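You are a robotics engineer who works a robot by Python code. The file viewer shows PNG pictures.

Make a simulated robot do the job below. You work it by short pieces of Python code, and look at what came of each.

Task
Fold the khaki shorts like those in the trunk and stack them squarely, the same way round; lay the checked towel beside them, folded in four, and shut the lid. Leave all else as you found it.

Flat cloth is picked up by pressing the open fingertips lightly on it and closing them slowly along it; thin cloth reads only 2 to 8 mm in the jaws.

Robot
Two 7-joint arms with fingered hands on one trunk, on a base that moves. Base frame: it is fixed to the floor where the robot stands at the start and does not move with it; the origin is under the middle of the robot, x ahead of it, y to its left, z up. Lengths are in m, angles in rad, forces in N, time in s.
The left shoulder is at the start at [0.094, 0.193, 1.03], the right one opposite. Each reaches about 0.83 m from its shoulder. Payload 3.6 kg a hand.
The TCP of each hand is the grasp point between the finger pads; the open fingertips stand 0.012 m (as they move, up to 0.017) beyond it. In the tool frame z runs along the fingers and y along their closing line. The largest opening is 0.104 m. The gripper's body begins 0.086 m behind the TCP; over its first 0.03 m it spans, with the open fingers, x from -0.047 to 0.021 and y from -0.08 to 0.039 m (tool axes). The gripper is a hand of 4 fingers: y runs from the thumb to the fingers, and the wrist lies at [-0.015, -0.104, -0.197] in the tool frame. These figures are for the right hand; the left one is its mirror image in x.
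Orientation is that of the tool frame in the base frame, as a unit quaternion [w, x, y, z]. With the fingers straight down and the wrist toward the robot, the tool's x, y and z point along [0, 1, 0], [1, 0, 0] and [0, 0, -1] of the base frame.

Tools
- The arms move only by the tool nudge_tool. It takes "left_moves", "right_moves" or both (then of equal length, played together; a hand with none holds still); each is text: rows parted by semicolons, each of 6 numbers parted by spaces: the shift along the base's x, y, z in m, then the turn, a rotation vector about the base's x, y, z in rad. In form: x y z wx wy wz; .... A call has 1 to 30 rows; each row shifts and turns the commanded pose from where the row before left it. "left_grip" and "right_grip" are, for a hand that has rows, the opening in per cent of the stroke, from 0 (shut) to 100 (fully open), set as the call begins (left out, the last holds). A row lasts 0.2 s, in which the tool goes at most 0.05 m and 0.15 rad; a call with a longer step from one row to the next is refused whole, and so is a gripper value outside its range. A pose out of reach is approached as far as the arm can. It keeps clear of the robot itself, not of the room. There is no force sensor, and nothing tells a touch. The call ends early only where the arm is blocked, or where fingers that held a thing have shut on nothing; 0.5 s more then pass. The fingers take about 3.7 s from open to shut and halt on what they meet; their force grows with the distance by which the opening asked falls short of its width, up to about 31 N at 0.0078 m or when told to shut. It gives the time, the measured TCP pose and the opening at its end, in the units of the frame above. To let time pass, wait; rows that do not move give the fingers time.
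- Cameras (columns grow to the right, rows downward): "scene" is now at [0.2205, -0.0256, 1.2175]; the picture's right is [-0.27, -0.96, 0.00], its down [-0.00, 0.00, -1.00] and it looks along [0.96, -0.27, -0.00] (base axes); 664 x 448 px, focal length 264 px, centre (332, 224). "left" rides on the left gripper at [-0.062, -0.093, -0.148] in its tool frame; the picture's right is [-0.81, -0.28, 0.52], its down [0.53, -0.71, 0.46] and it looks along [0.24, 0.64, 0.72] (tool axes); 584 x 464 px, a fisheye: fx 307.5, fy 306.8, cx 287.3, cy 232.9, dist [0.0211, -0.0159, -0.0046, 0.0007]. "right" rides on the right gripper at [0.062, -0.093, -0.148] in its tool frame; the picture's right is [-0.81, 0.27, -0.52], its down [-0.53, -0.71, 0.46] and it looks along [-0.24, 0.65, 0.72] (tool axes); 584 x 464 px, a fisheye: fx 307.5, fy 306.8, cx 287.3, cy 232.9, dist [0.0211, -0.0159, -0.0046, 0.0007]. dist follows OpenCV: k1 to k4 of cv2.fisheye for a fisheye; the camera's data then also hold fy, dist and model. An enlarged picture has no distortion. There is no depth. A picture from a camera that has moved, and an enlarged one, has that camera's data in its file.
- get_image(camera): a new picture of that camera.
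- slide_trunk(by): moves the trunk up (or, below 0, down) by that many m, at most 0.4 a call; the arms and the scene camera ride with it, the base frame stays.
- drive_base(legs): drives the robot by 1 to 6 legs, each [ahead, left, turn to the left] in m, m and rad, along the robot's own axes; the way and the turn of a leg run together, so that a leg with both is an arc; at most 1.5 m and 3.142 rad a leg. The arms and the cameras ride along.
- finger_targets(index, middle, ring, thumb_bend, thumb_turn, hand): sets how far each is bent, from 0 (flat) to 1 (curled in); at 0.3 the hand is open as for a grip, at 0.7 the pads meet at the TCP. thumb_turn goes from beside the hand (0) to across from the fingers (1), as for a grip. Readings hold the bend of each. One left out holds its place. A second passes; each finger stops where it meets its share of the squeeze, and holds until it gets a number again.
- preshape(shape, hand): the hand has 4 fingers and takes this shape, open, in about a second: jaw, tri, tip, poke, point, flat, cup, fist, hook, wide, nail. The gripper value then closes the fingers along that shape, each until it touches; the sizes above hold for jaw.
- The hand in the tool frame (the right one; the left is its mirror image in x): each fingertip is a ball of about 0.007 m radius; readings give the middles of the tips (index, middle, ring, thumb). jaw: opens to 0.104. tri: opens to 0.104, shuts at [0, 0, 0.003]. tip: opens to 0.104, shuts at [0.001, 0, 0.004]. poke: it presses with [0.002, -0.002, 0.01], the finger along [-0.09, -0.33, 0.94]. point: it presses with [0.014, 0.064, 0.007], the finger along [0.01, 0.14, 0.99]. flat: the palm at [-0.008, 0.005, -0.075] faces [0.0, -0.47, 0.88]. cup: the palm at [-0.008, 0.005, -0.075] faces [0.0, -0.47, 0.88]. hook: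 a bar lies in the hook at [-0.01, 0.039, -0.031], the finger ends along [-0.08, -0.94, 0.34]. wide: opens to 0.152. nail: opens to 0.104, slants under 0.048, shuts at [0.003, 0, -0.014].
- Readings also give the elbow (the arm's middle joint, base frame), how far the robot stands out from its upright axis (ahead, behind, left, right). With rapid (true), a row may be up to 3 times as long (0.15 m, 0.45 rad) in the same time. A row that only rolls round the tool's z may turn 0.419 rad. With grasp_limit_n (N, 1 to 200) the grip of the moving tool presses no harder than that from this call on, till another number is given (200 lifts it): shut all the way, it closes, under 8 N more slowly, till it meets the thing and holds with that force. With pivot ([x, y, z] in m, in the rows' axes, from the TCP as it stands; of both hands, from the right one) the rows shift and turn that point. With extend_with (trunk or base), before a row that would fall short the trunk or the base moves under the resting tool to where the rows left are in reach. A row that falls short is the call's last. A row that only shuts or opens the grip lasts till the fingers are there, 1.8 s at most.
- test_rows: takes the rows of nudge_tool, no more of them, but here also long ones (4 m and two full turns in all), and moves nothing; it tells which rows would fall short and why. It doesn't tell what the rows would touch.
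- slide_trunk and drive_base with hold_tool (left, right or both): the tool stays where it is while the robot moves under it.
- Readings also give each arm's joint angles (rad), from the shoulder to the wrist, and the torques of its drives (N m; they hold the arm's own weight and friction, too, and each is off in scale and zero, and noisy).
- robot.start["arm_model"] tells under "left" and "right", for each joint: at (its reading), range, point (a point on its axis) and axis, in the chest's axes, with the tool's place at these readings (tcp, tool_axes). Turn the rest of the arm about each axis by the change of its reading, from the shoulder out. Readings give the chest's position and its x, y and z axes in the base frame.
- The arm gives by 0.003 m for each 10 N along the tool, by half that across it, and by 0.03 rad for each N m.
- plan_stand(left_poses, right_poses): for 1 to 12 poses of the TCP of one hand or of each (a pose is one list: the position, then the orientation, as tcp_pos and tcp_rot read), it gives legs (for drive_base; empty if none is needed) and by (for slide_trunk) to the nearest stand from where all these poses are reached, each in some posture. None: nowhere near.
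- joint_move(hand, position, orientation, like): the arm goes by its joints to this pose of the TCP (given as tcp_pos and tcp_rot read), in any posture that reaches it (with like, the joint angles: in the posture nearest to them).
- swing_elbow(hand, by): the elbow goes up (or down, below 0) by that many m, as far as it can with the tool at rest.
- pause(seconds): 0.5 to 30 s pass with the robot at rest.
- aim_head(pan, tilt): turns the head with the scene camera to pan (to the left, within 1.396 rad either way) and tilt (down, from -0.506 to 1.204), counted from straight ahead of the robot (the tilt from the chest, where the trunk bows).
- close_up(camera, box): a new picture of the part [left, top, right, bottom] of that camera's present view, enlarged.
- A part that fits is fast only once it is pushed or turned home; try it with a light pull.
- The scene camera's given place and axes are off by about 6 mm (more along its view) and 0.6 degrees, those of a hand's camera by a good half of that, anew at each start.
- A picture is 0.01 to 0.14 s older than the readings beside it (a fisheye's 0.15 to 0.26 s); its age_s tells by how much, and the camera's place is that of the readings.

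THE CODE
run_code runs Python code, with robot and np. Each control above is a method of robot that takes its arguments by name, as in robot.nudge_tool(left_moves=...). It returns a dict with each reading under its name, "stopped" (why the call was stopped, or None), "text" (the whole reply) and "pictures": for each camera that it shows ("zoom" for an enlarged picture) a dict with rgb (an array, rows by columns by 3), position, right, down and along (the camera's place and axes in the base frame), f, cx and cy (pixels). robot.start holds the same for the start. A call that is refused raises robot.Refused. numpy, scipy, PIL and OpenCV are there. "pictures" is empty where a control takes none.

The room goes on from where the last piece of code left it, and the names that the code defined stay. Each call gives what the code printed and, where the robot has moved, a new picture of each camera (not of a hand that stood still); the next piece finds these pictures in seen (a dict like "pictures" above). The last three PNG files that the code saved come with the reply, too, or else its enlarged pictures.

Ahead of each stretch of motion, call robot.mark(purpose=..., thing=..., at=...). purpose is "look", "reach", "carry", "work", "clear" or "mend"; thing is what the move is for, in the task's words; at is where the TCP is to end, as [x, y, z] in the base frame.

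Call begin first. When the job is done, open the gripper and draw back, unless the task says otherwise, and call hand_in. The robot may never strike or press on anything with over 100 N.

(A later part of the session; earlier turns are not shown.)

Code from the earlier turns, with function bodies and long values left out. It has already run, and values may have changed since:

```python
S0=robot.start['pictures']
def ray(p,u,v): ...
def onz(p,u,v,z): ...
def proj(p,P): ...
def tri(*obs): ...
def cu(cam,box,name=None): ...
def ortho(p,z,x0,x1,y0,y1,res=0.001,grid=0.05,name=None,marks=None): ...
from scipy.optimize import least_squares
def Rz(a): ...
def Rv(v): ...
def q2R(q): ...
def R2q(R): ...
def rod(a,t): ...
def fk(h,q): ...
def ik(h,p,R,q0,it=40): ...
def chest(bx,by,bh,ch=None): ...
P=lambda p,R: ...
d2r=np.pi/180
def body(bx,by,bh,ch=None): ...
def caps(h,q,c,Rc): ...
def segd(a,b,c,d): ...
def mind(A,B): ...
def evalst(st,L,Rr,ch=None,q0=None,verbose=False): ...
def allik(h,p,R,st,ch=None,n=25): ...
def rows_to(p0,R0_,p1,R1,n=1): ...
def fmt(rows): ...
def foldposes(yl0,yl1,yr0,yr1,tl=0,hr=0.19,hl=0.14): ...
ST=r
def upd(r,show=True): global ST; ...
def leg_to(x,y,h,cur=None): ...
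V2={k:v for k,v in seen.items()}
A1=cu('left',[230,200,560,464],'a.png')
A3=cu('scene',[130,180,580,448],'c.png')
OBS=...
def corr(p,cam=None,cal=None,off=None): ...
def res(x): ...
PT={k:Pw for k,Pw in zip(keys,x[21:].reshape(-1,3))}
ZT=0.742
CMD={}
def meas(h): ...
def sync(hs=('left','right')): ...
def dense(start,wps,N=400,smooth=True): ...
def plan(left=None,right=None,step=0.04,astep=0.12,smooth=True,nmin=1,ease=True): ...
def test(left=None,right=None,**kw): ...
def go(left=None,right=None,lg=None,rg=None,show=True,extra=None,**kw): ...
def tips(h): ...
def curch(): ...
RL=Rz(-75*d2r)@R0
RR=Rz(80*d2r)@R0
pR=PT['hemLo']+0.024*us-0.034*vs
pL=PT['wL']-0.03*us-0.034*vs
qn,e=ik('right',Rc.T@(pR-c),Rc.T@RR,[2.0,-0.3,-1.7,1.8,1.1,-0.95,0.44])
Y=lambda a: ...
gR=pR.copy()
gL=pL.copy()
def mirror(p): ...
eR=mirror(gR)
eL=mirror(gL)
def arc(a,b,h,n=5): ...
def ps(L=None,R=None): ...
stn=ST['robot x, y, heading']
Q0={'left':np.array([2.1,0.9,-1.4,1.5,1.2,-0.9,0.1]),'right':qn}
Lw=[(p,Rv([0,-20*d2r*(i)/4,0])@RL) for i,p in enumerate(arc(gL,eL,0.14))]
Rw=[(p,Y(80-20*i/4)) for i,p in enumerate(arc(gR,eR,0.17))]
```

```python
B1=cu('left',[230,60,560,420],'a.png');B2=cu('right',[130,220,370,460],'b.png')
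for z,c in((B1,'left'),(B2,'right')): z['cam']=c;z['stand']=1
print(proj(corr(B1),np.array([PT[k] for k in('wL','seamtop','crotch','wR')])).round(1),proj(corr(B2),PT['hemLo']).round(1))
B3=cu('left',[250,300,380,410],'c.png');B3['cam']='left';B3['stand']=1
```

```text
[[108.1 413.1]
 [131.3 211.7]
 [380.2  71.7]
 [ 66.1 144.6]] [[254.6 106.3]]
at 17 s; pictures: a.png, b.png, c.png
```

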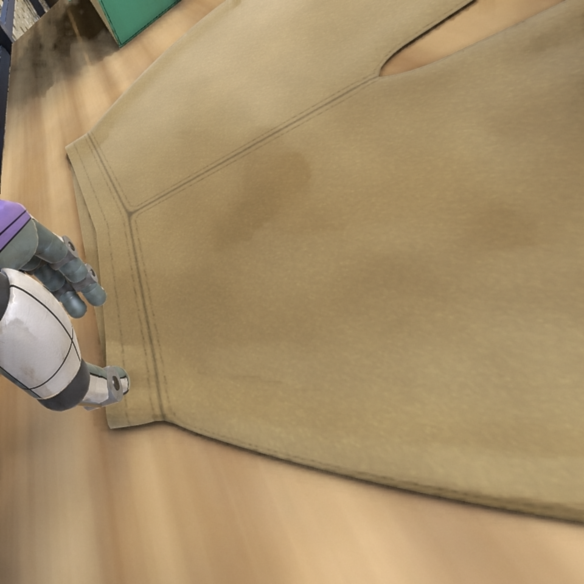

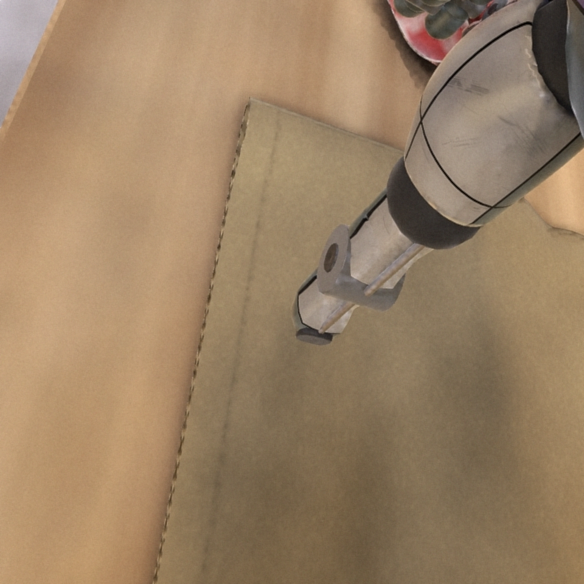

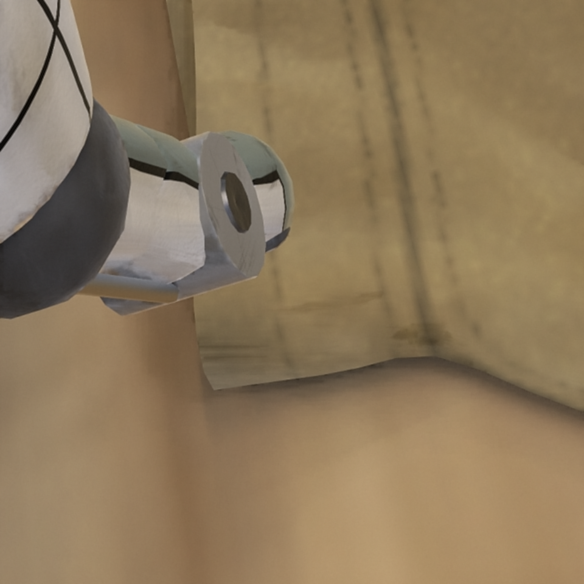

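```python
OBS['seamtop'].append((B1,130,213));OBS['crotch'].append((B1,380,72));OBS['hemLo'].append((B2,250,98));OBS['tBLb'].append((B1,119,46));OBS['wR'].append((B1,66,147))
OBS['wL']=[(A1,17,217),(B1,110,429),(A3,139,137)]
OBS['wLs']=[(A1,29,228),(B1,165,420),(A3,139,150)]
keys=list(OBS);X0=np.array([tri(*OBS[k])[0] for k in keys])
sol=least_squares(res,np.r_[np.zeros(21),X0.ravel()],loss='soft_l1')
x=sol.x;print(np.sqrt(np.mean(sol.fun**2)));print(x[:18].reshape(3,6).round(4),x[18:21].round(4))
cov=np.linalg.inv(sol.jac.T@sol.jac);sd=np.sqrt(np.diag(cov))
PT={k:Pw for k,Pw in zip(keys,x[21:].reshape(-1,3))}
for k,s in zip(keys,sd[21:].reshape(-1,3)): print(k,PT[k].round(4),s.round(4))
CAL={c:x[6*i:6*i+6] for i,c in enumerate(('left','right','scene'))}
tl_=np.array(ST['left_fingertips']);tr_=tl_*[-1,1,1]
ortho(corr(B1),0.749,0.82,1.04,0.68,0.92,res=0.0004,grid=0.02,name='a.png',marks=gL+tl_@RL.T)
ortho(corr(B2),0.747,0.42,0.64,0.76,1.0,res=0.0004,grid=0.02,name='b.png',marks=gR+tr_@RR.T);
```

```text
0.749761304837107
[[ 0.0012 -0.0014  0.0013  0.0005 -0.001   0.0029]
 [ 0.0011 -0.0008  0.0012  0.0024  0.001  -0.0017]
 [-0.0017 -0.0043 -0.0067 -0.0066  0.0019 -0.001 ]] [ 0.     -0.0013 -0.0008]
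hemRo [0.5514 0.2772 0.7483] [0.0018 0.0018 0.0033]
hemRi [0.5193 0.555  0.7438] [0.0017 0.0023 0.0031]
hemLi [0.5106 0.6248 0.7442] [0.0019 0.0025 0.0033]
hemLo [0.4799 0.9044 0.7463] [0.0023 0.0033 0.0041]
crotch [0.7018 0.6113 0.7438] [0.0017 0.0022 0.0027]
seamtop [0.93   0.638  0.7442] [0.0022 0.0025 0.003 ]
wR [1.0131 0.4499 0.7499] [0.0026 0.0025 0.0033]
wL [0.9737 0.8391 0.7451] [0.0037 0.0026 0.0051]
tFLt [0.5229 0.1898 0.8488] [0.0017 0.0015 0.0034]
tFLb [0.5197 0.1891 0.7431] [0.0015 0.0015 0.0035]
tBLb [0.8962 0.2312 0.7432] [0.0032 0.0036 0.0039]
tBLt [0.8965 0.2311 0.8521] [0.0028 0.0019 0.0033]
mFL [0.8424 0.1882 0.7593] [0.0043 0.0024 0.0051]
mFR [0.8619 0.0023 0.7557] [0.003  0.0016 0.0041]
leg1 [ 0.7981 -0.102   0.755 ] [0.0034 0.0017 0.0046]
leg2 [ 0.7886 -0.1208  0.7493] [0.0033 0.0018 0.0046]
mNL [0.5866 0.1667 0.7555] [0.0024 0.0023 0.0067]
mNR [ 0.6052 -0.1056  0.753 ] [0.0027 0.0024 0.0081]
wLs [0.9301 0.838  0.7466] [0.003  0.0026 0.0053]
at 17 s; pictures: a.png, b.png
```

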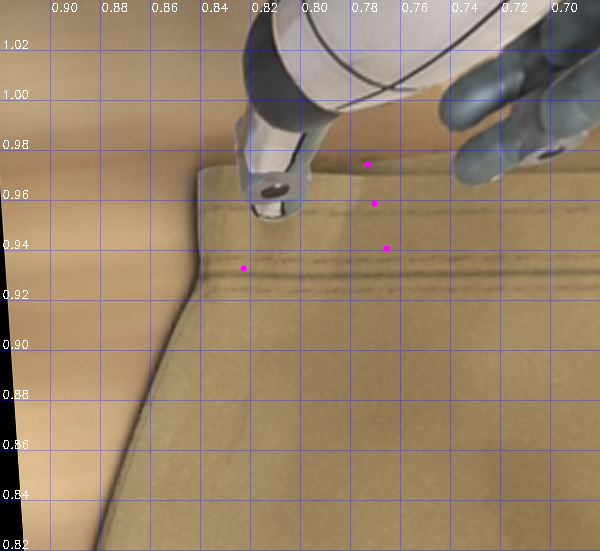

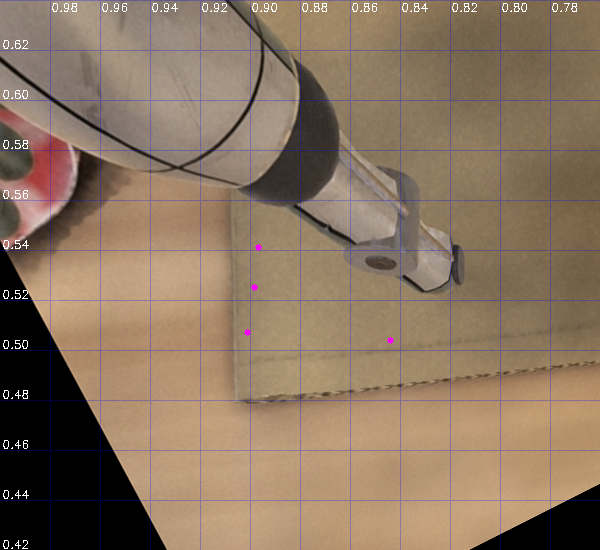

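```python
RL=Y(-80);RR=Y(85)
gL=np.array([0.946,0.805,0.761]);gR=np.array([0.505,0.873,0.761])
robot.mark(purpose="reach", thing="khaki shorts", at=[0.946,0.805,0.754])
go(left=[(gL,RL)],right=[(gR,RR)],rg=42,step=0.015,nmin=7)
def fz(h):
    c,Rc=curch();t,Rt,pts,ax=fk(h,ST[h+'_joint angles'])
    J=np.vstack([(np.cross(ax,t-pts)@Rc.T).T,(ax@Rc.T).T]);return J,np.array(ST[h+'_joint torques'])
def force(h,ref):
    J,tq=fz(h);return -np.linalg.lstsq(J[:3].T,tq-ref,rcond=None)[0]
TQ={h:fz(h)[1] for h in CMD}
for h in CMD: print(h,tips(h)[:,2].round(4),ST[h+'_bend'])
def stepz(dl,dr):
    a={}
    if dl is not None: a['left']=[(CMD['left'][0]+[0,0,dl],None)]
    if dr is not None: a['right']=[(CMD['right'][0]+[0,0,dr],None)]
    go(**a,show=False)
    for h in a: print(h,'cmd',CMD[h][0][2].round(4),'meas',ST[h+'_tcp_pos'][2],'F',force(h,TQ[h]).round(1),'tips',tips(h)[:,2].round(4),ST[h+'_bend'],ST[h+'_grip_width'])
stepz(-0.004,-0.004)
```

```text
stopped None t 19.2 base [0.1907, 0.8019, -0.694] chest [0.2517, 0.7496, 1.0424]
left [0.9457, 0.8054, 0.7612] [0.002, 0.996, 0.086, -0.001] w 0.0435 q [1.857, 1.18, -1.276, 0.951, 2.056, -1.126, -1.105] el [0.673, 1.011, 0.989]
right [0.5054, 0.8724, 0.7617] [0.0, 0.043, 0.999, 0.003] w 0.0439 q [1.916, -0.246, -1.635, 1.813, 1.391, -0.997, -0.147] el [0.424, 0.4901, 0.945]
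left err [-0.0003  0.0004  0.0002] tq [12.01, 4.48, 5.52, -0.27, 0.44, 0.46, 0.07]
right err [ 0.0004 -0.0006  0.0007] tq [9.58, -2.42, 5.79, 2.65, 0.12, 0.86, 0.27]
left [0.7566 0.7573 0.7616 0.7581] [0.53, 0.53, 0.53, 0.53, 1.0]
right [0.7578 0.7576 0.7609 0.7577] [0.53, 0.53, 0.53, 0.52, 1.0]
left cmd 0.757 meas 0.7566 F [ 2.5 -1.5 -2.1] tips [0.752  0.7526 0.7569 0.7535] [0.53, 0.53, 0.53, 0.53, 1.0] 0.0435
right cmd 0.757 meas 0.7567 F [-0.1 -1.3 -0.2] tips [0.7528 0.7526 0.7559 0.7527] [0.53, 0.53, 0.53, 0.52, 1.0] 0.0439
at 20 s; pictures: scene, right, left
```

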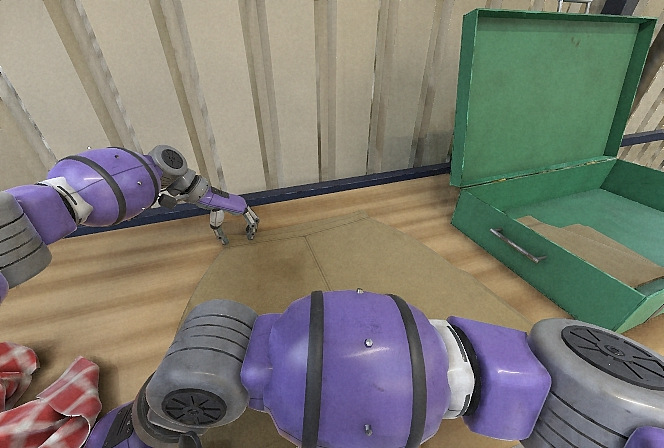

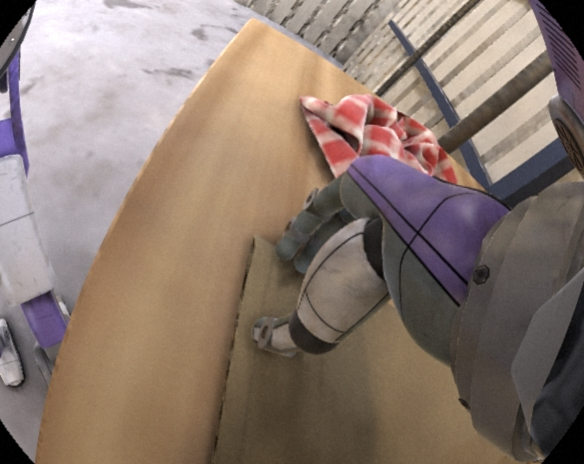

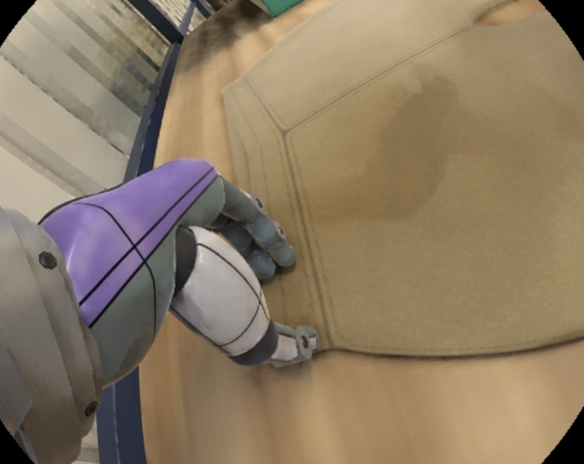

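```python
TQ={h:fz(h)[1] for h in CMD}
stepz(-0.003,-0.003)
for h in CMD: print(fz(h)[1]-TQ[h])
```

```text
left cmd 0.754 meas 0.7547 F [-0.2  0.1  0.5] tips [0.7501 0.7508 0.7551 0.7516] [0.53, 0.53, 0.53, 0.53, 1.0] 0.0435
right cmd 0.754 meas 0.7543 F [ 0.1 -0.5  0.2] tips [0.7504 0.7502 0.7535 0.7503] [0.53, 0.53, 0.53, 0.52, 1.0] 0.0439
[-0.14 -0.16 -0.08 -0.23 -0.12 -0.15 -0.02]
[-0.46 -0.19  0.13  0.08 -0.15 -0.25 -0.01]
at 20 s; pictures: scene
```

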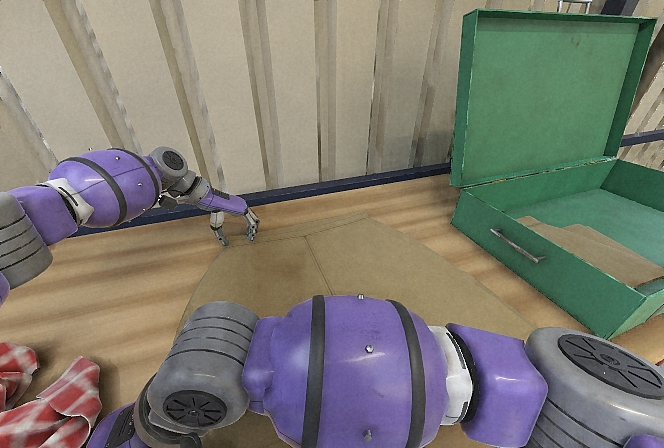

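```python
stepz(-0.0025,-0.0025)
for h in CMD: print(fz(h)[1]-TQ[h], ST[h+'_tcp_rot'],ST[h+'_fingertips'])
cu('left',[220,200,380,380],'a.png');cu('right',[210,200,370,380],'b.png');
```

```text
left cmd 0.7515 meas 0.7539 F [-1.1  0.6  5.3] tips [0.7498 0.7501 0.7544 0.751 ] [0.54, 0.54, 0.53, 0.53, 1.0] 0.0437
right cmd 0.7515 meas 0.7534 F [0.7 0.2 2.1] tips [0.7495 0.7492 0.7526 0.7505] [0.53, 0.54, 0.53, 0.52, 1.0] 0.0441
[-2.2  -0.93 -1.46 -0.6  -0.41 -0.2  -0.03] [0.004, 0.996, 0.087, 0.0] [[-0.0054, 0.0277, 0.0043], [0.0115, 0.0289, 0.004], [0.0273, 0.0302, -0.0003], [0.0002, -0.0308, 0.0027]]
[-0.15  0.01 -1.   -0.12 -0.06 -0.6   0.  ] [0.001, 0.043, 0.999, 0.003] [[0.006, 0.0285, 0.0041], [-0.011, 0.0277, 0.0044], [-0.0269, 0.0299, 0.001], [0.0004, -0.0297, 0.0027]]
at 21 s; pictures: scene, a.png, b.png
```

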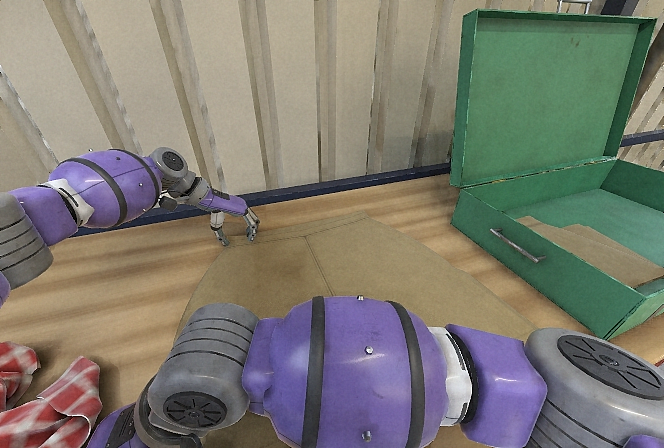

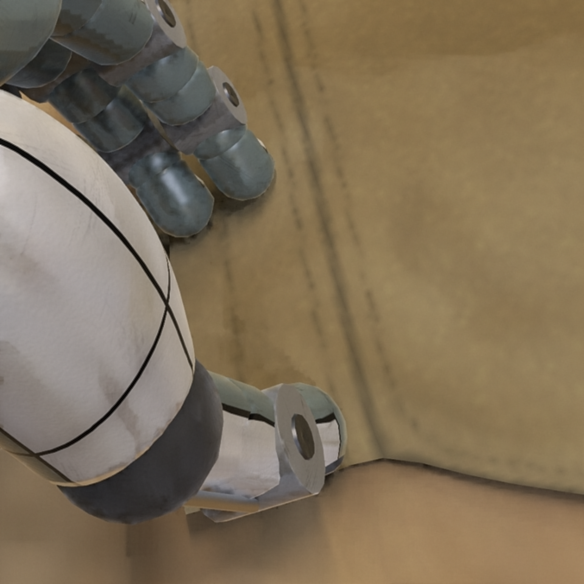

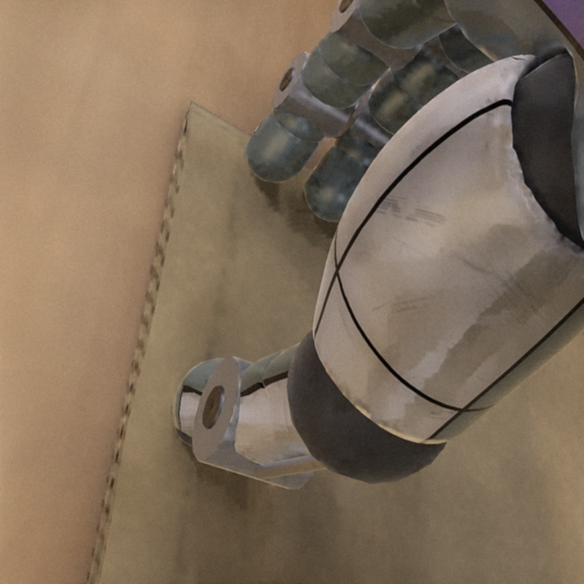

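```python
ZC=0.7545
robot.mark(purpose="work", thing="khaki shorts", at=[0.946,0.805,0.7515])
def grip(l=None,r_=None,n=1,**kw):
    a={};z='; '.join(['0 0 0 0 0 0']*n)
    if l is not None: a.update(left_moves=z,left_grip=l)
    if r_ is not None: a.update(right_moves=z,right_grip=r_)
    r=upd(robot.nudge_tool(**a,**kw),False);print('stopped',r['stopped'],'t',r['clock'])
    for h,g in (('left',l),('right',r_)):
        if g is not None: print(h,r[h+'_tcp_pos'],r[h+'_grip_width'],r[h+'_bend'],r[h+'_fingertips'])
    return r
grip(0,0,n=2)
cu('left',[220,200,380,380],'a.png');cu('right',[210,200,370,380],'b.png');
```

```text
stopped None t 23.9
left [0.9453, 0.804, 0.7552] 0.0 [0.67, 0.69, 0.71, 0.7, 1.0] [[-0.005, 0.006, 0.0047], [0.0114, 0.0076, 0.0047], [0.0272, 0.0, 0.0003], [0.0007, -0.0102, 0.0035]]
right [0.5047, 0.873, 0.7545] 0.0 [0.71, 0.71, 0.72, 0.66, 1.0] [[0.0058, 0.0019, 0.0047], [-0.0118, 0.0026, 0.0038], [-0.028, 0.0006, -0.0001], [-0.0015, -0.0129, 0.0035]]
at 24 s; pictures: scene, right, left, a.png, b.png
```

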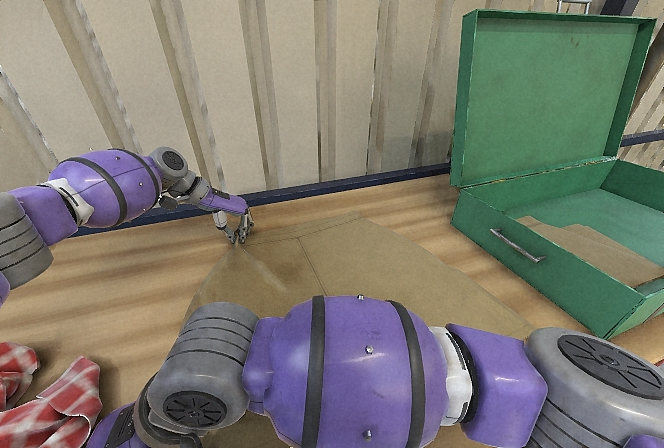

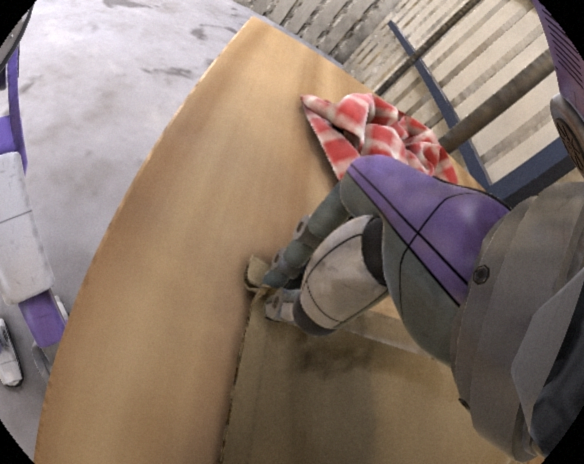

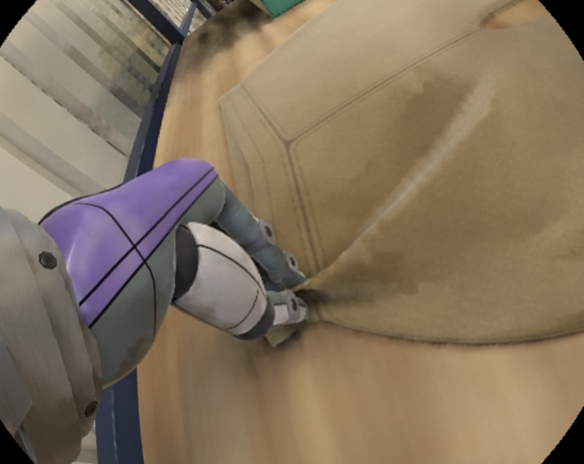

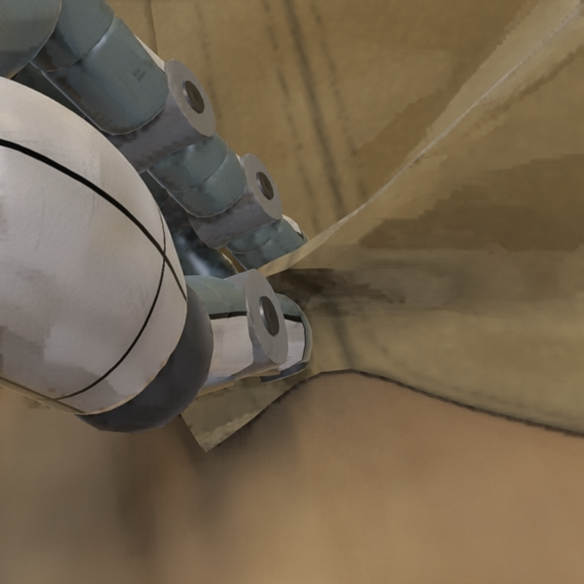

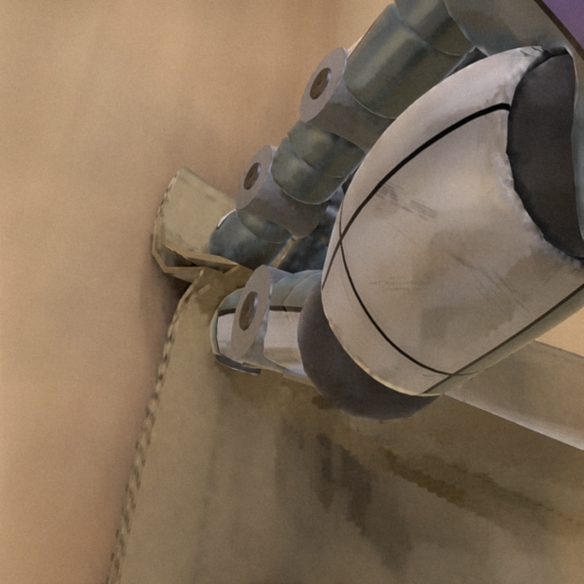

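```python
robot.mark(purpose="work", thing="khaki shorts", at=[0.962,0.66,0.87])
w1L=[([0.949,0.785,0.80],None),([0.956,0.72,0.862],Rv([0,-8*d2r,0])@RL)]
w1R=[([0.510,0.845,0.825],None),([0.525,0.735,0.915],Y(80))]
w2L=[([0.965,0.635,0.875],Rv([0,-15*d2r,0])@RL),([0.975,0.55,0.83],Rv([0,-25*d2r,0])@RL),([0.978,0.51,0.77],Rv([0,-27*d2r,0])@RL)]
w2R=[([0.54,0.59,0.945],Y(75)),([0.56,0.42,0.87],Y(70)),([0.57,0.335,0.77],Y(70))]
test(left=w1L+w2L,right=w1R+w2R,step=0.03)
```

```text
25 rows: every row is in reach
left fingertips at the last pose, as now bent (base frame): [[0.976, 0.503, 0.763], [0.991, 0.505, 0.771], [1.002, 0.515, 0.781], [0.978, 0.52, 0.766]]
right fingertips at the last pose, as now bent (base frame): [[0.565, 0.338, 0.766], [0.582, 0.333, 0.766], [0.596, 0.325, 0.77], [0.567, 0.322, 0.767]]
at 24 s; pictures: scene
```

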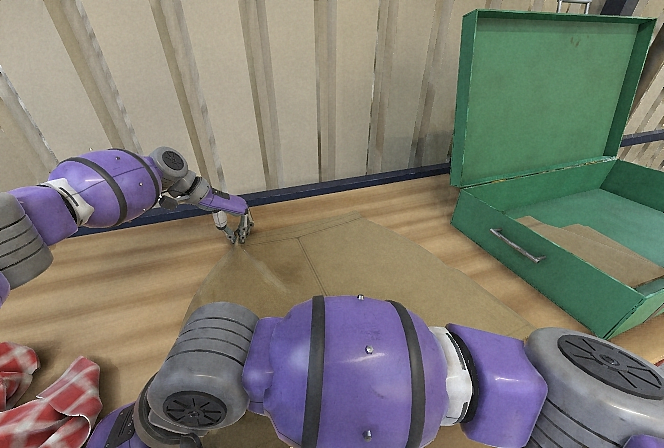

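```python
go(left=w1L,right=w1R,step=0.025)
```

```text
stopped None t 26.4 base [0.1907, 0.8019, -0.694] chest [0.2516, 0.7498, 1.0437]
left [0.9555, 0.7208, 0.8618] [0.006, 0.994, 0.089, 0.068] w 0.0 q [2.105, 1.105, -1.316, 1.107, 1.824, -1.119, -0.815] el [0.685, 0.985, 1.023]
right [0.5246, 0.735, 0.9152] [-0.002, 0.084, 0.996, 0.004] w 0.0 q [2.269, 0.117, -1.37, 1.922, 1.895, -1.117, -0.304] el [0.374, 0.385, 1.058]
left err [-0.0005  0.0008 -0.0002] tq [14.23, 1.66, 6.18, 0.19, 0.24, 0.85, 0.06]
right err [-0.0004  0.      0.0002] tq [12.92, -0.15, 5.98, -0.04, 0.31, 0.6, 0.26]
at 27 s; pictures: scene, right, left
```

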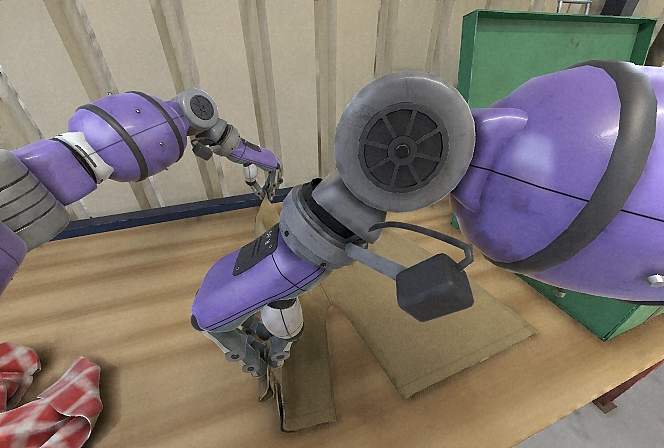

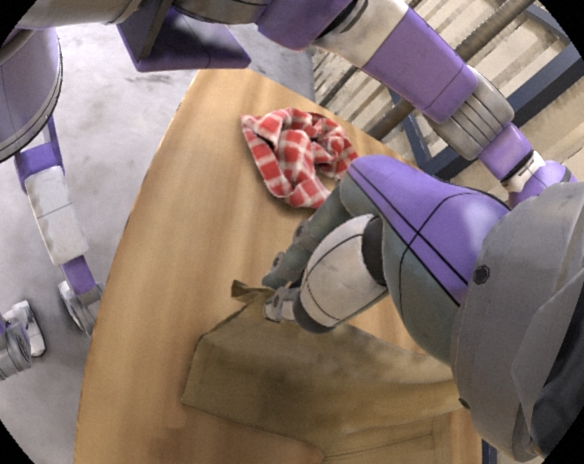

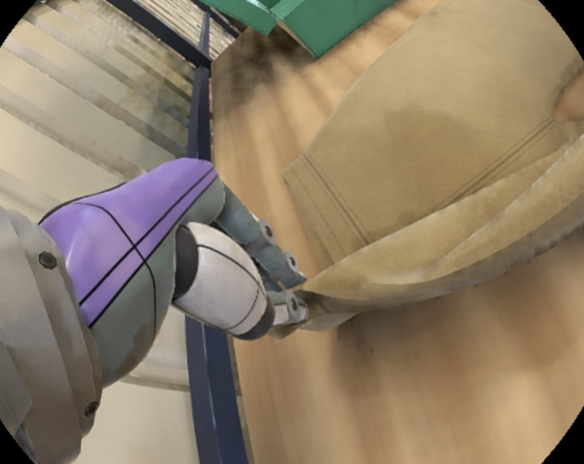

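```python
def pic(cam): return corr(robot.get_image(camera=cam)['pictures'][cam],cam)
def cuc(cam,box,name=None): return corr(cu(cam,box,name),cam)
s=corr(seen['scene'],'scene');l=corr(seen['left'],'left');rr=corr(seen['right'],'right')
print('hemRo',onz(s,538,333,0.746),'hemRi',onz(s,406,399,0.745),'hemLi',onz(s,335,421,0.745),onz(rr,181,402,0.745),'wR',onz(l,283,175,0.748),'crotch',onz(l,556,120,0.745))
ortho(l,0.746,0.6,1.08,0.25,0.85,res=0.0008,name='a.png');ortho(s,0.746,0.42,0.9,0.2,0.8,res=0.0008,name='b.png')
w2L=[([0.962,0.665,0.882],Rv([0,-15*d2r,0])@RL),([0.972,0.575,0.852],Rv([0,-23*d2r,0])@RL),([0.977,0.535,0.80],Rv([0,-27*d2r,0])@RL)]
w2R=[([0.54,0.60,0.99],Y(75)),([0.555,0.46,0.935],Y(70)),([0.568,0.36,0.82],Y(70))]
test(left=w2L,right=w2R,step=0.03)
```

```text
hemRo [0.55870011 0.28882861 0.746     ] hemRi [0.51854707 0.55903005 0.745     ] hemLi [0.51667663 0.6631715  0.745     ] [0.51814856 0.66284433 0.745     ] wR [1.01711934 0.48148132 0.748     ] crotch [0.70408351 0.62777975 0.745     ]
17 rows: every row is in reach
left fingertips at the last pose, as now bent (base frame): [[0.975, 0.528, 0.793], [0.99, 0.53, 0.801], [1.001, 0.54, 0.811], [0.977, 0.545, 0.796]]
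right fingertips at the last pose, as now bent (base frame): [[0.562, 0.363, 0.816], [0.58, 0.358, 0.814], [0.594, 0.35, 0.82], [0.565, 0.347, 0.817]]
at 27 s; pictures: scene, a.png, b.png
```

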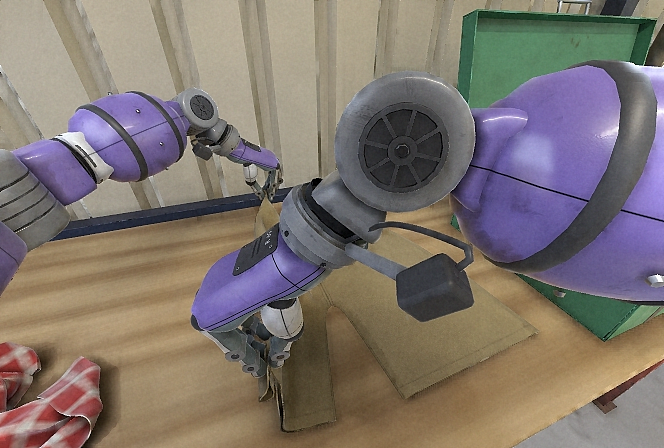

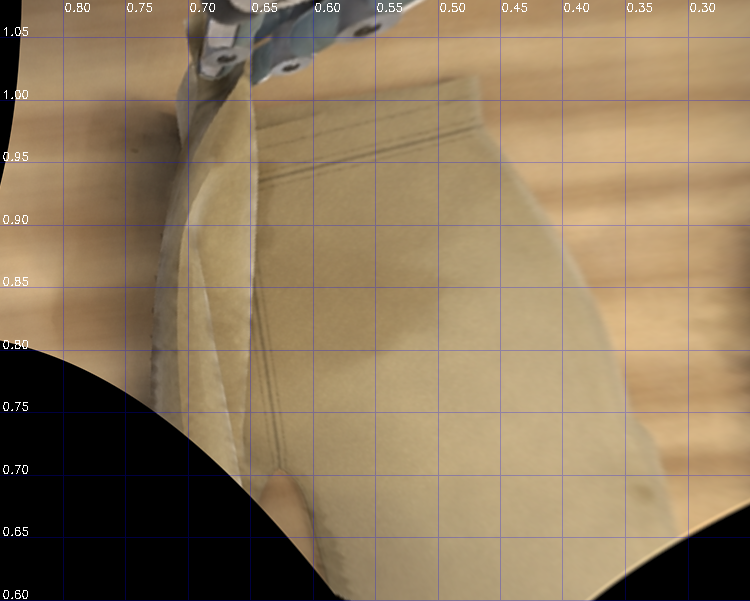

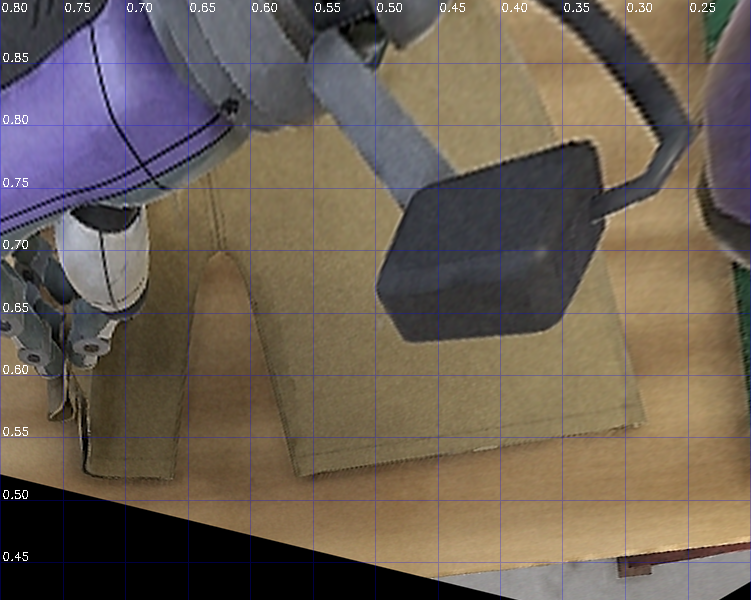

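```python
robot.mark(purpose="work", thing="khaki shorts", at=[0.98,0.52,0.77])
w2L=[([0.962,0.665,0.880],Rv([0,-15*d2r,0])@RL),([0.973,0.59,0.855],Rv([0,-23*d2r,0])@RL),([0.981,0.552,0.81],Rv([0,-27*d2r,0])@RL)]
w2R=[([0.54,0.61,0.99],Y(75)),([0.557,0.47,0.94],Y(70)),([0.573,0.375,0.83],Y(70))]
go(left=w2L,right=w2R,step=0.025)
```

```text
stopped None t 31.0 base [0.1907, 0.8019, -0.694] chest [0.2518, 0.7496, 1.0423]
left [0.9798, 0.5509, 0.8099] [0.023, 0.969, 0.087, 0.231] w 0.0 q [2.044, 0.75, -1.419, 1.021, 1.4, -0.698, -0.567] el [0.699, 0.876, 0.995]
right [0.5732, 0.375, 0.8304] [0.0, 0.169, 0.986, 0.003] w 0.0 q [2.044, 0.541, -1.293, 1.243, 1.993, -1.496, -1.237] el [0.267, 0.307, 0.993]
left err [-0.0012 -0.0011 -0.0001] tq [18.77, 3.43, 5.9, -1.37, -0.86, 1.01, -0.08]
right err [0.0002 0.     0.0004] tq [15.76, 2.22, 5.16, 1.04, 0.41, -0.75, 0.37]
at 31 s; pictures: scene, right, left
```

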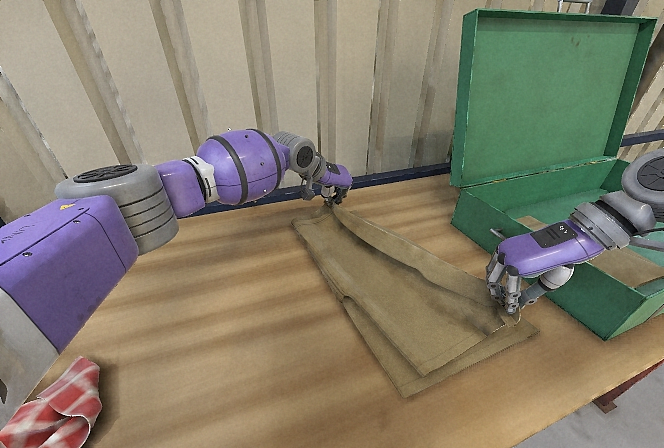

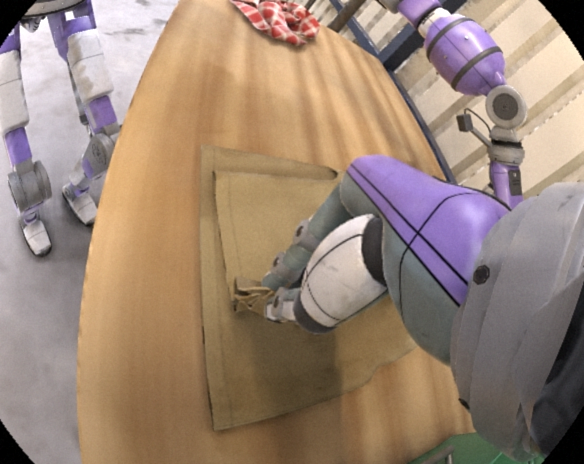

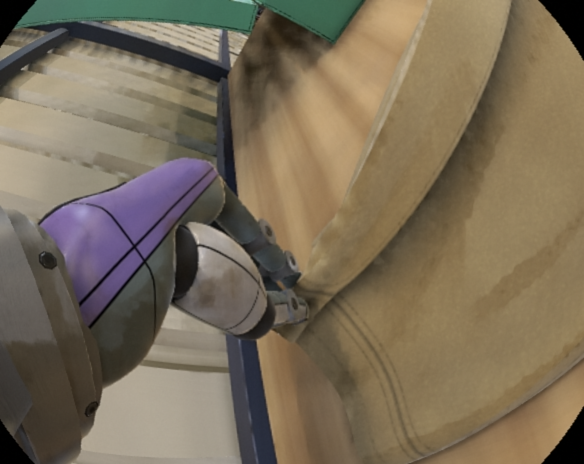

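```python
def views():
    global s,l,rr
    s=corr(seen['scene'],'scene')
    if 'left' in seen: l=corr(seen['left'],'left')
    if 'right' in seen: rr=corr(seen['right'],'right')
views()
zs=cuc('scene',[270,170,570,410],'c.png')
ortho(rr,0.748,0.45,0.85,0.2,0.75,res=0.0008,name='a.png');ortho(zs,0.748,0.45,1.1,0.2,0.8,res=0.0009,name='b.png');
```

```text
at 31 s; pictures: c.png, a.png, b.png
```

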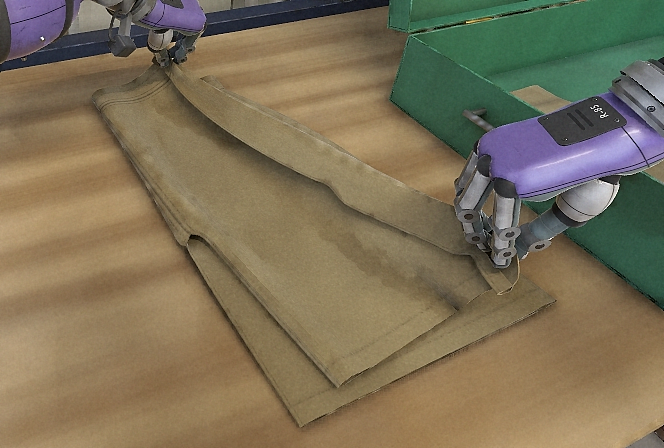

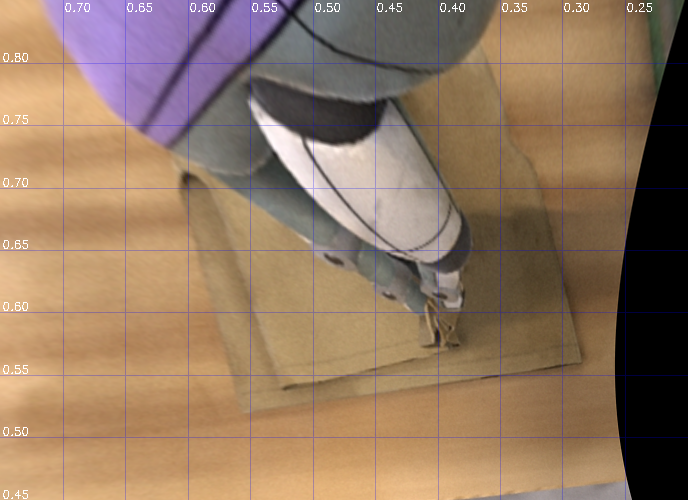

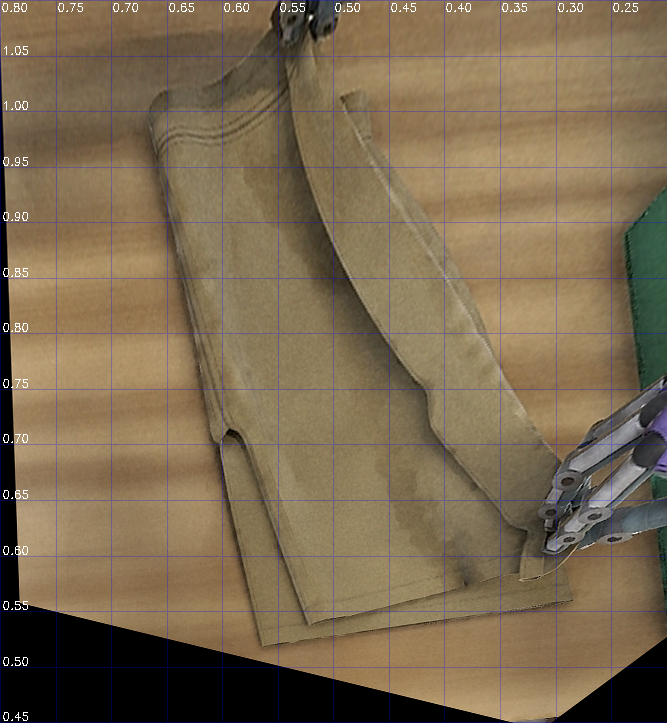

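```python
go(left=[([0.979,0.520,0.769],None)],right=[([0.572,0.332,0.767],None)],step=0.018,show=False)
robot.mark(purpose="clear", thing="khaki shorts", at=[0.979,0.52,0.769])
grip(30,30,n=1)
zs=cuc('scene',[270,170,570,410],'c.png')
```

```text
stopped None t 34.1
left [0.979, 0.5201, 0.7686] 0.0331 [0.58, 0.58, 0.58, 0.57, 1.0] [[-0.0057, 0.0226, 0.0044], [0.0117, 0.0229, 0.0046], [0.0282, 0.0233, 0.0003], [-0.0002, -0.0241, 0.0026]]
right [0.5716, 0.3315, 0.7669] 0.0323 [0.58, 0.58, 0.58, 0.58, 1.0] [[0.0053, 0.0229, 0.004], [-0.0113, 0.0227, 0.004], [-0.027, 0.0233, 0.0001], [0.0, -0.025, 0.0025]]
at 34 s; pictures: scene, right, left, c.png
```

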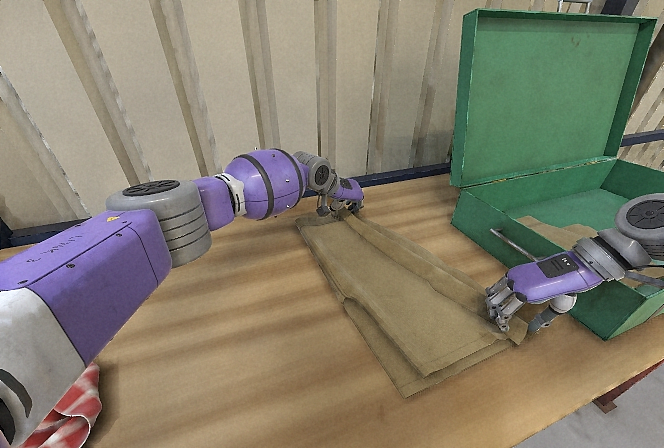

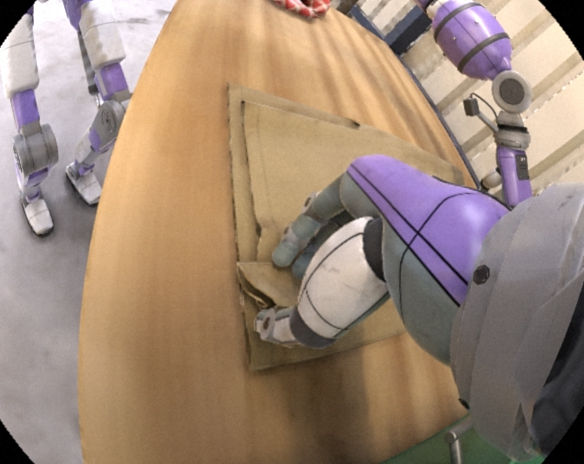

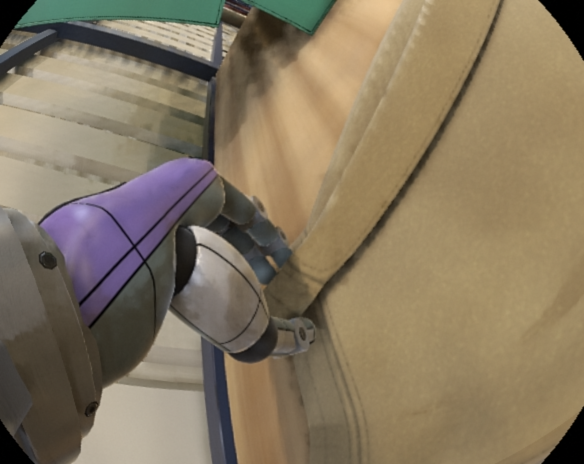

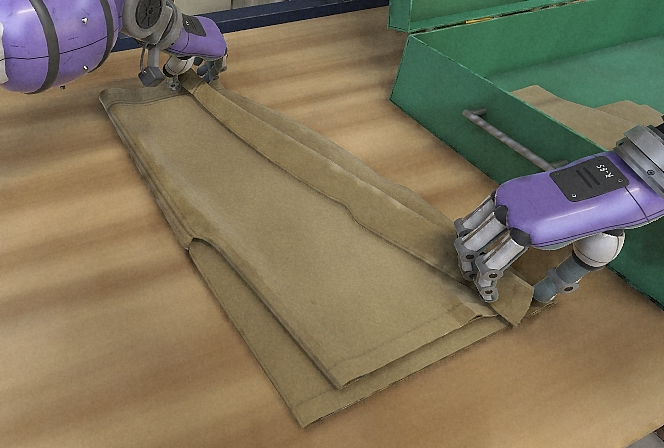

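```python
def tcp_for(h,i,pos,R): return np.array(pos)-R@np.array(ST[h+'_fingertips'][i])
print(tips('left').round(3),tips('right').round(3))
RLs=Rv([-22*d2r,0,0])@CMD['left'][1];RRs=Rv([-20*d2r,0,0])@CMD['right'][1]
RLm=Rv([-11*d2r,0,0])@CMD['left'][1];RRm=Rv([-10*d2r,0,0])@CMD['right'][1]
wL_=[(tcp_for('left',3,[0.978,0.51,0.759],RLm),RLm),(tcp_for('left',3,[0.982,0.47,0.758],RLs),RLs)]
wR_=[(tcp_for('right',0,[0.576,0.315,0.760],RRm),RRm),(tcp_for('right',0,[0.58,0.275,0.759],RRs),RRs)]
print(wL_[-1][0],wR_[-1][0])
robot.mark(purpose="work", thing="khaki shorts", at=[float(x) for x in wL_[-1][0]])
pl=plan(wL_,wR_,step=0.015,astep=0.06)
t=robot.test_rows(**{h+'_moves':fmt(v[0]) for h,v in pl.items()})['text'];print(t)
if 'every row' in t: go(left=wL_,right=wR_,step=0.015,astep=0.06)
zs=cuc('scene',[270,170,570,410],'c.png')
```

```text
[[0.98  0.497 0.764]
 [0.995 0.5   0.772]
 [1.008 0.502 0.783]
 [0.976 0.544 0.764]] [[0.574 0.355 0.763]
 [0.59  0.349 0.763]
 [0.605 0.344 0.767]
 [0.563 0.308 0.764]]
[0.98472391 0.44963958 0.77087026] [0.57714811 0.25444348 0.77073867]
every row is in reach
left fingertips at the last pose, as now bent (base frame): [[0.985, 0.426, 0.775], [1.0, 0.432, 0.781], [1.013, 0.438, 0.791], [0.982, 0.47, 0.758]]
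right fingertips at the last pose, as now bent (base frame): [[0.579, 0.275, 0.759], [0.595, 0.27, 0.761], [0.61, 0.267, 0.766], [0.569, 0.232, 0.776]]
stopped None t 36.1 base [0.1907, 0.8019, -0.694] chest [0.2519, 0.7494, 1.0417]
left [0.9848, 0.4501, 0.7704] [0.203, 0.947, 0.129, 0.212] w 0.0329 q [1.824, 0.452, -1.059, 0.607, 1.761, -0.4, -1.115] el [0.672, 0.796, 0.934]
right [0.5765, 0.2544, 0.7712] [0.03, 0.171, 0.97, -0.169] w 0.0321 q [2.063, 0.499, -1.408, 0.995, 1.723, -1.433, -1.492] el [0.28, 0.313, 0.994]
left err [ 0.0001  0.0005 -0.0005] tq [19.57, 2.44, 3.37, 3.01, 0.11, 0.87, 0.22]
right err [-0.0006 -0.      0.0005] tq [16.81, 0.66, 4.9, 1.81, 0.39, 0.07, 0.23]
at 37 s; pictures: scene, right, left, c.png
```

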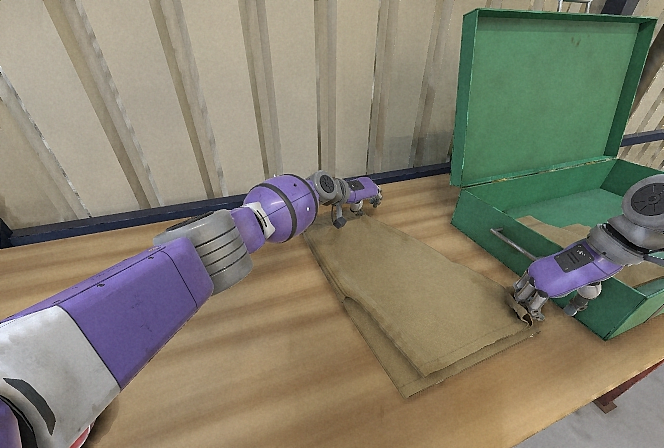

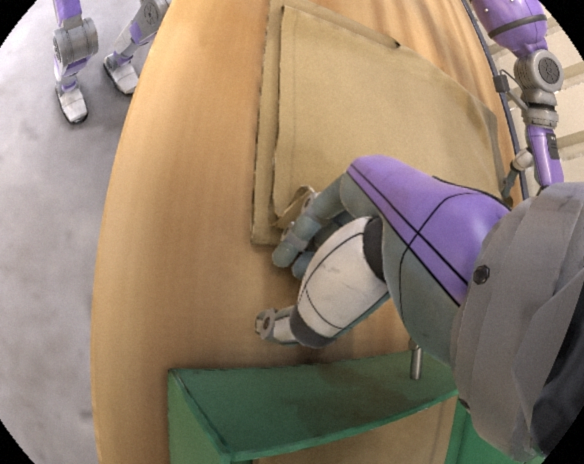

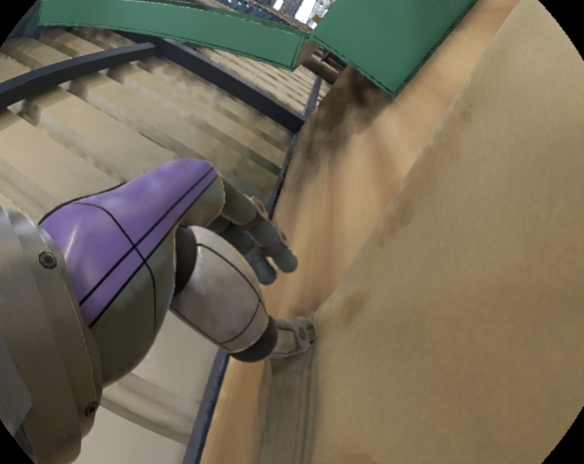

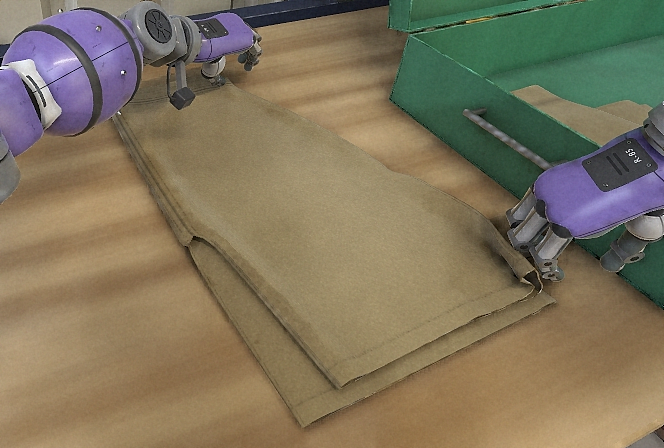

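```python
ortho(zs,0.749,0.45,1.1,0.2,0.8,res=0.0009,name='a.png')
for z,c,st_ in ((V2['left'],'left',1),(V2['right'],'right',1),(V2['scene'],'scene',1),(S0['left'],'left',0),(S0['right'],'right',0),(S0['scene'],'scene',0)): z['cam']=c
ortho(corr(V2['left']),0.85,0.45,1.0,-0.55,0.3,res=0.001,name='b.png')
ortho(corr(S0['right']),0.85,0.45,1.0,-0.55,0.3,res=0.001,name='c.png')
print('FR top',tri((corr(V2['left']),516,11),(corr(S0['scene']),506,429)))
print('BR top',tri((corr(V2['left']),407,19),(corr(S0['scene']),388,340),(corr(S0['left']),489,59),(corr(V2['scene']),617,158)))
print('lid TL',tri((corr(V2['left']),236,29),(corr(S0['scene']),155,222),(corr(S0['left']),165,80),(corr(V2['scene']),476,10)))
print('lid TR',tri((corr(S0['scene']),372,222),(corr(S0['right']),418,111),(corr(V2['scene']),657,17),(corr(V2['right']),401,62)))
```

```text
FR top (array([ 0.5879, -0.4399,  0.8514]), [0.0009, 0.0009])
BR top (array([ 0.9702, -0.4047,  0.8492]), [0.001, 0.0021, 0.0021, 0.0023])
lid TL (array([0.9942, 0.2409, 1.2125]), [0.0058, 0.001, 0.0023, 0.0049])
lid TR (array([ 1.0626, -0.3855,  1.2153]), [0.0053, 0.0051, 0.0058, 0.0045])
at 37 s; pictures: a.png, b.png, c.png
```

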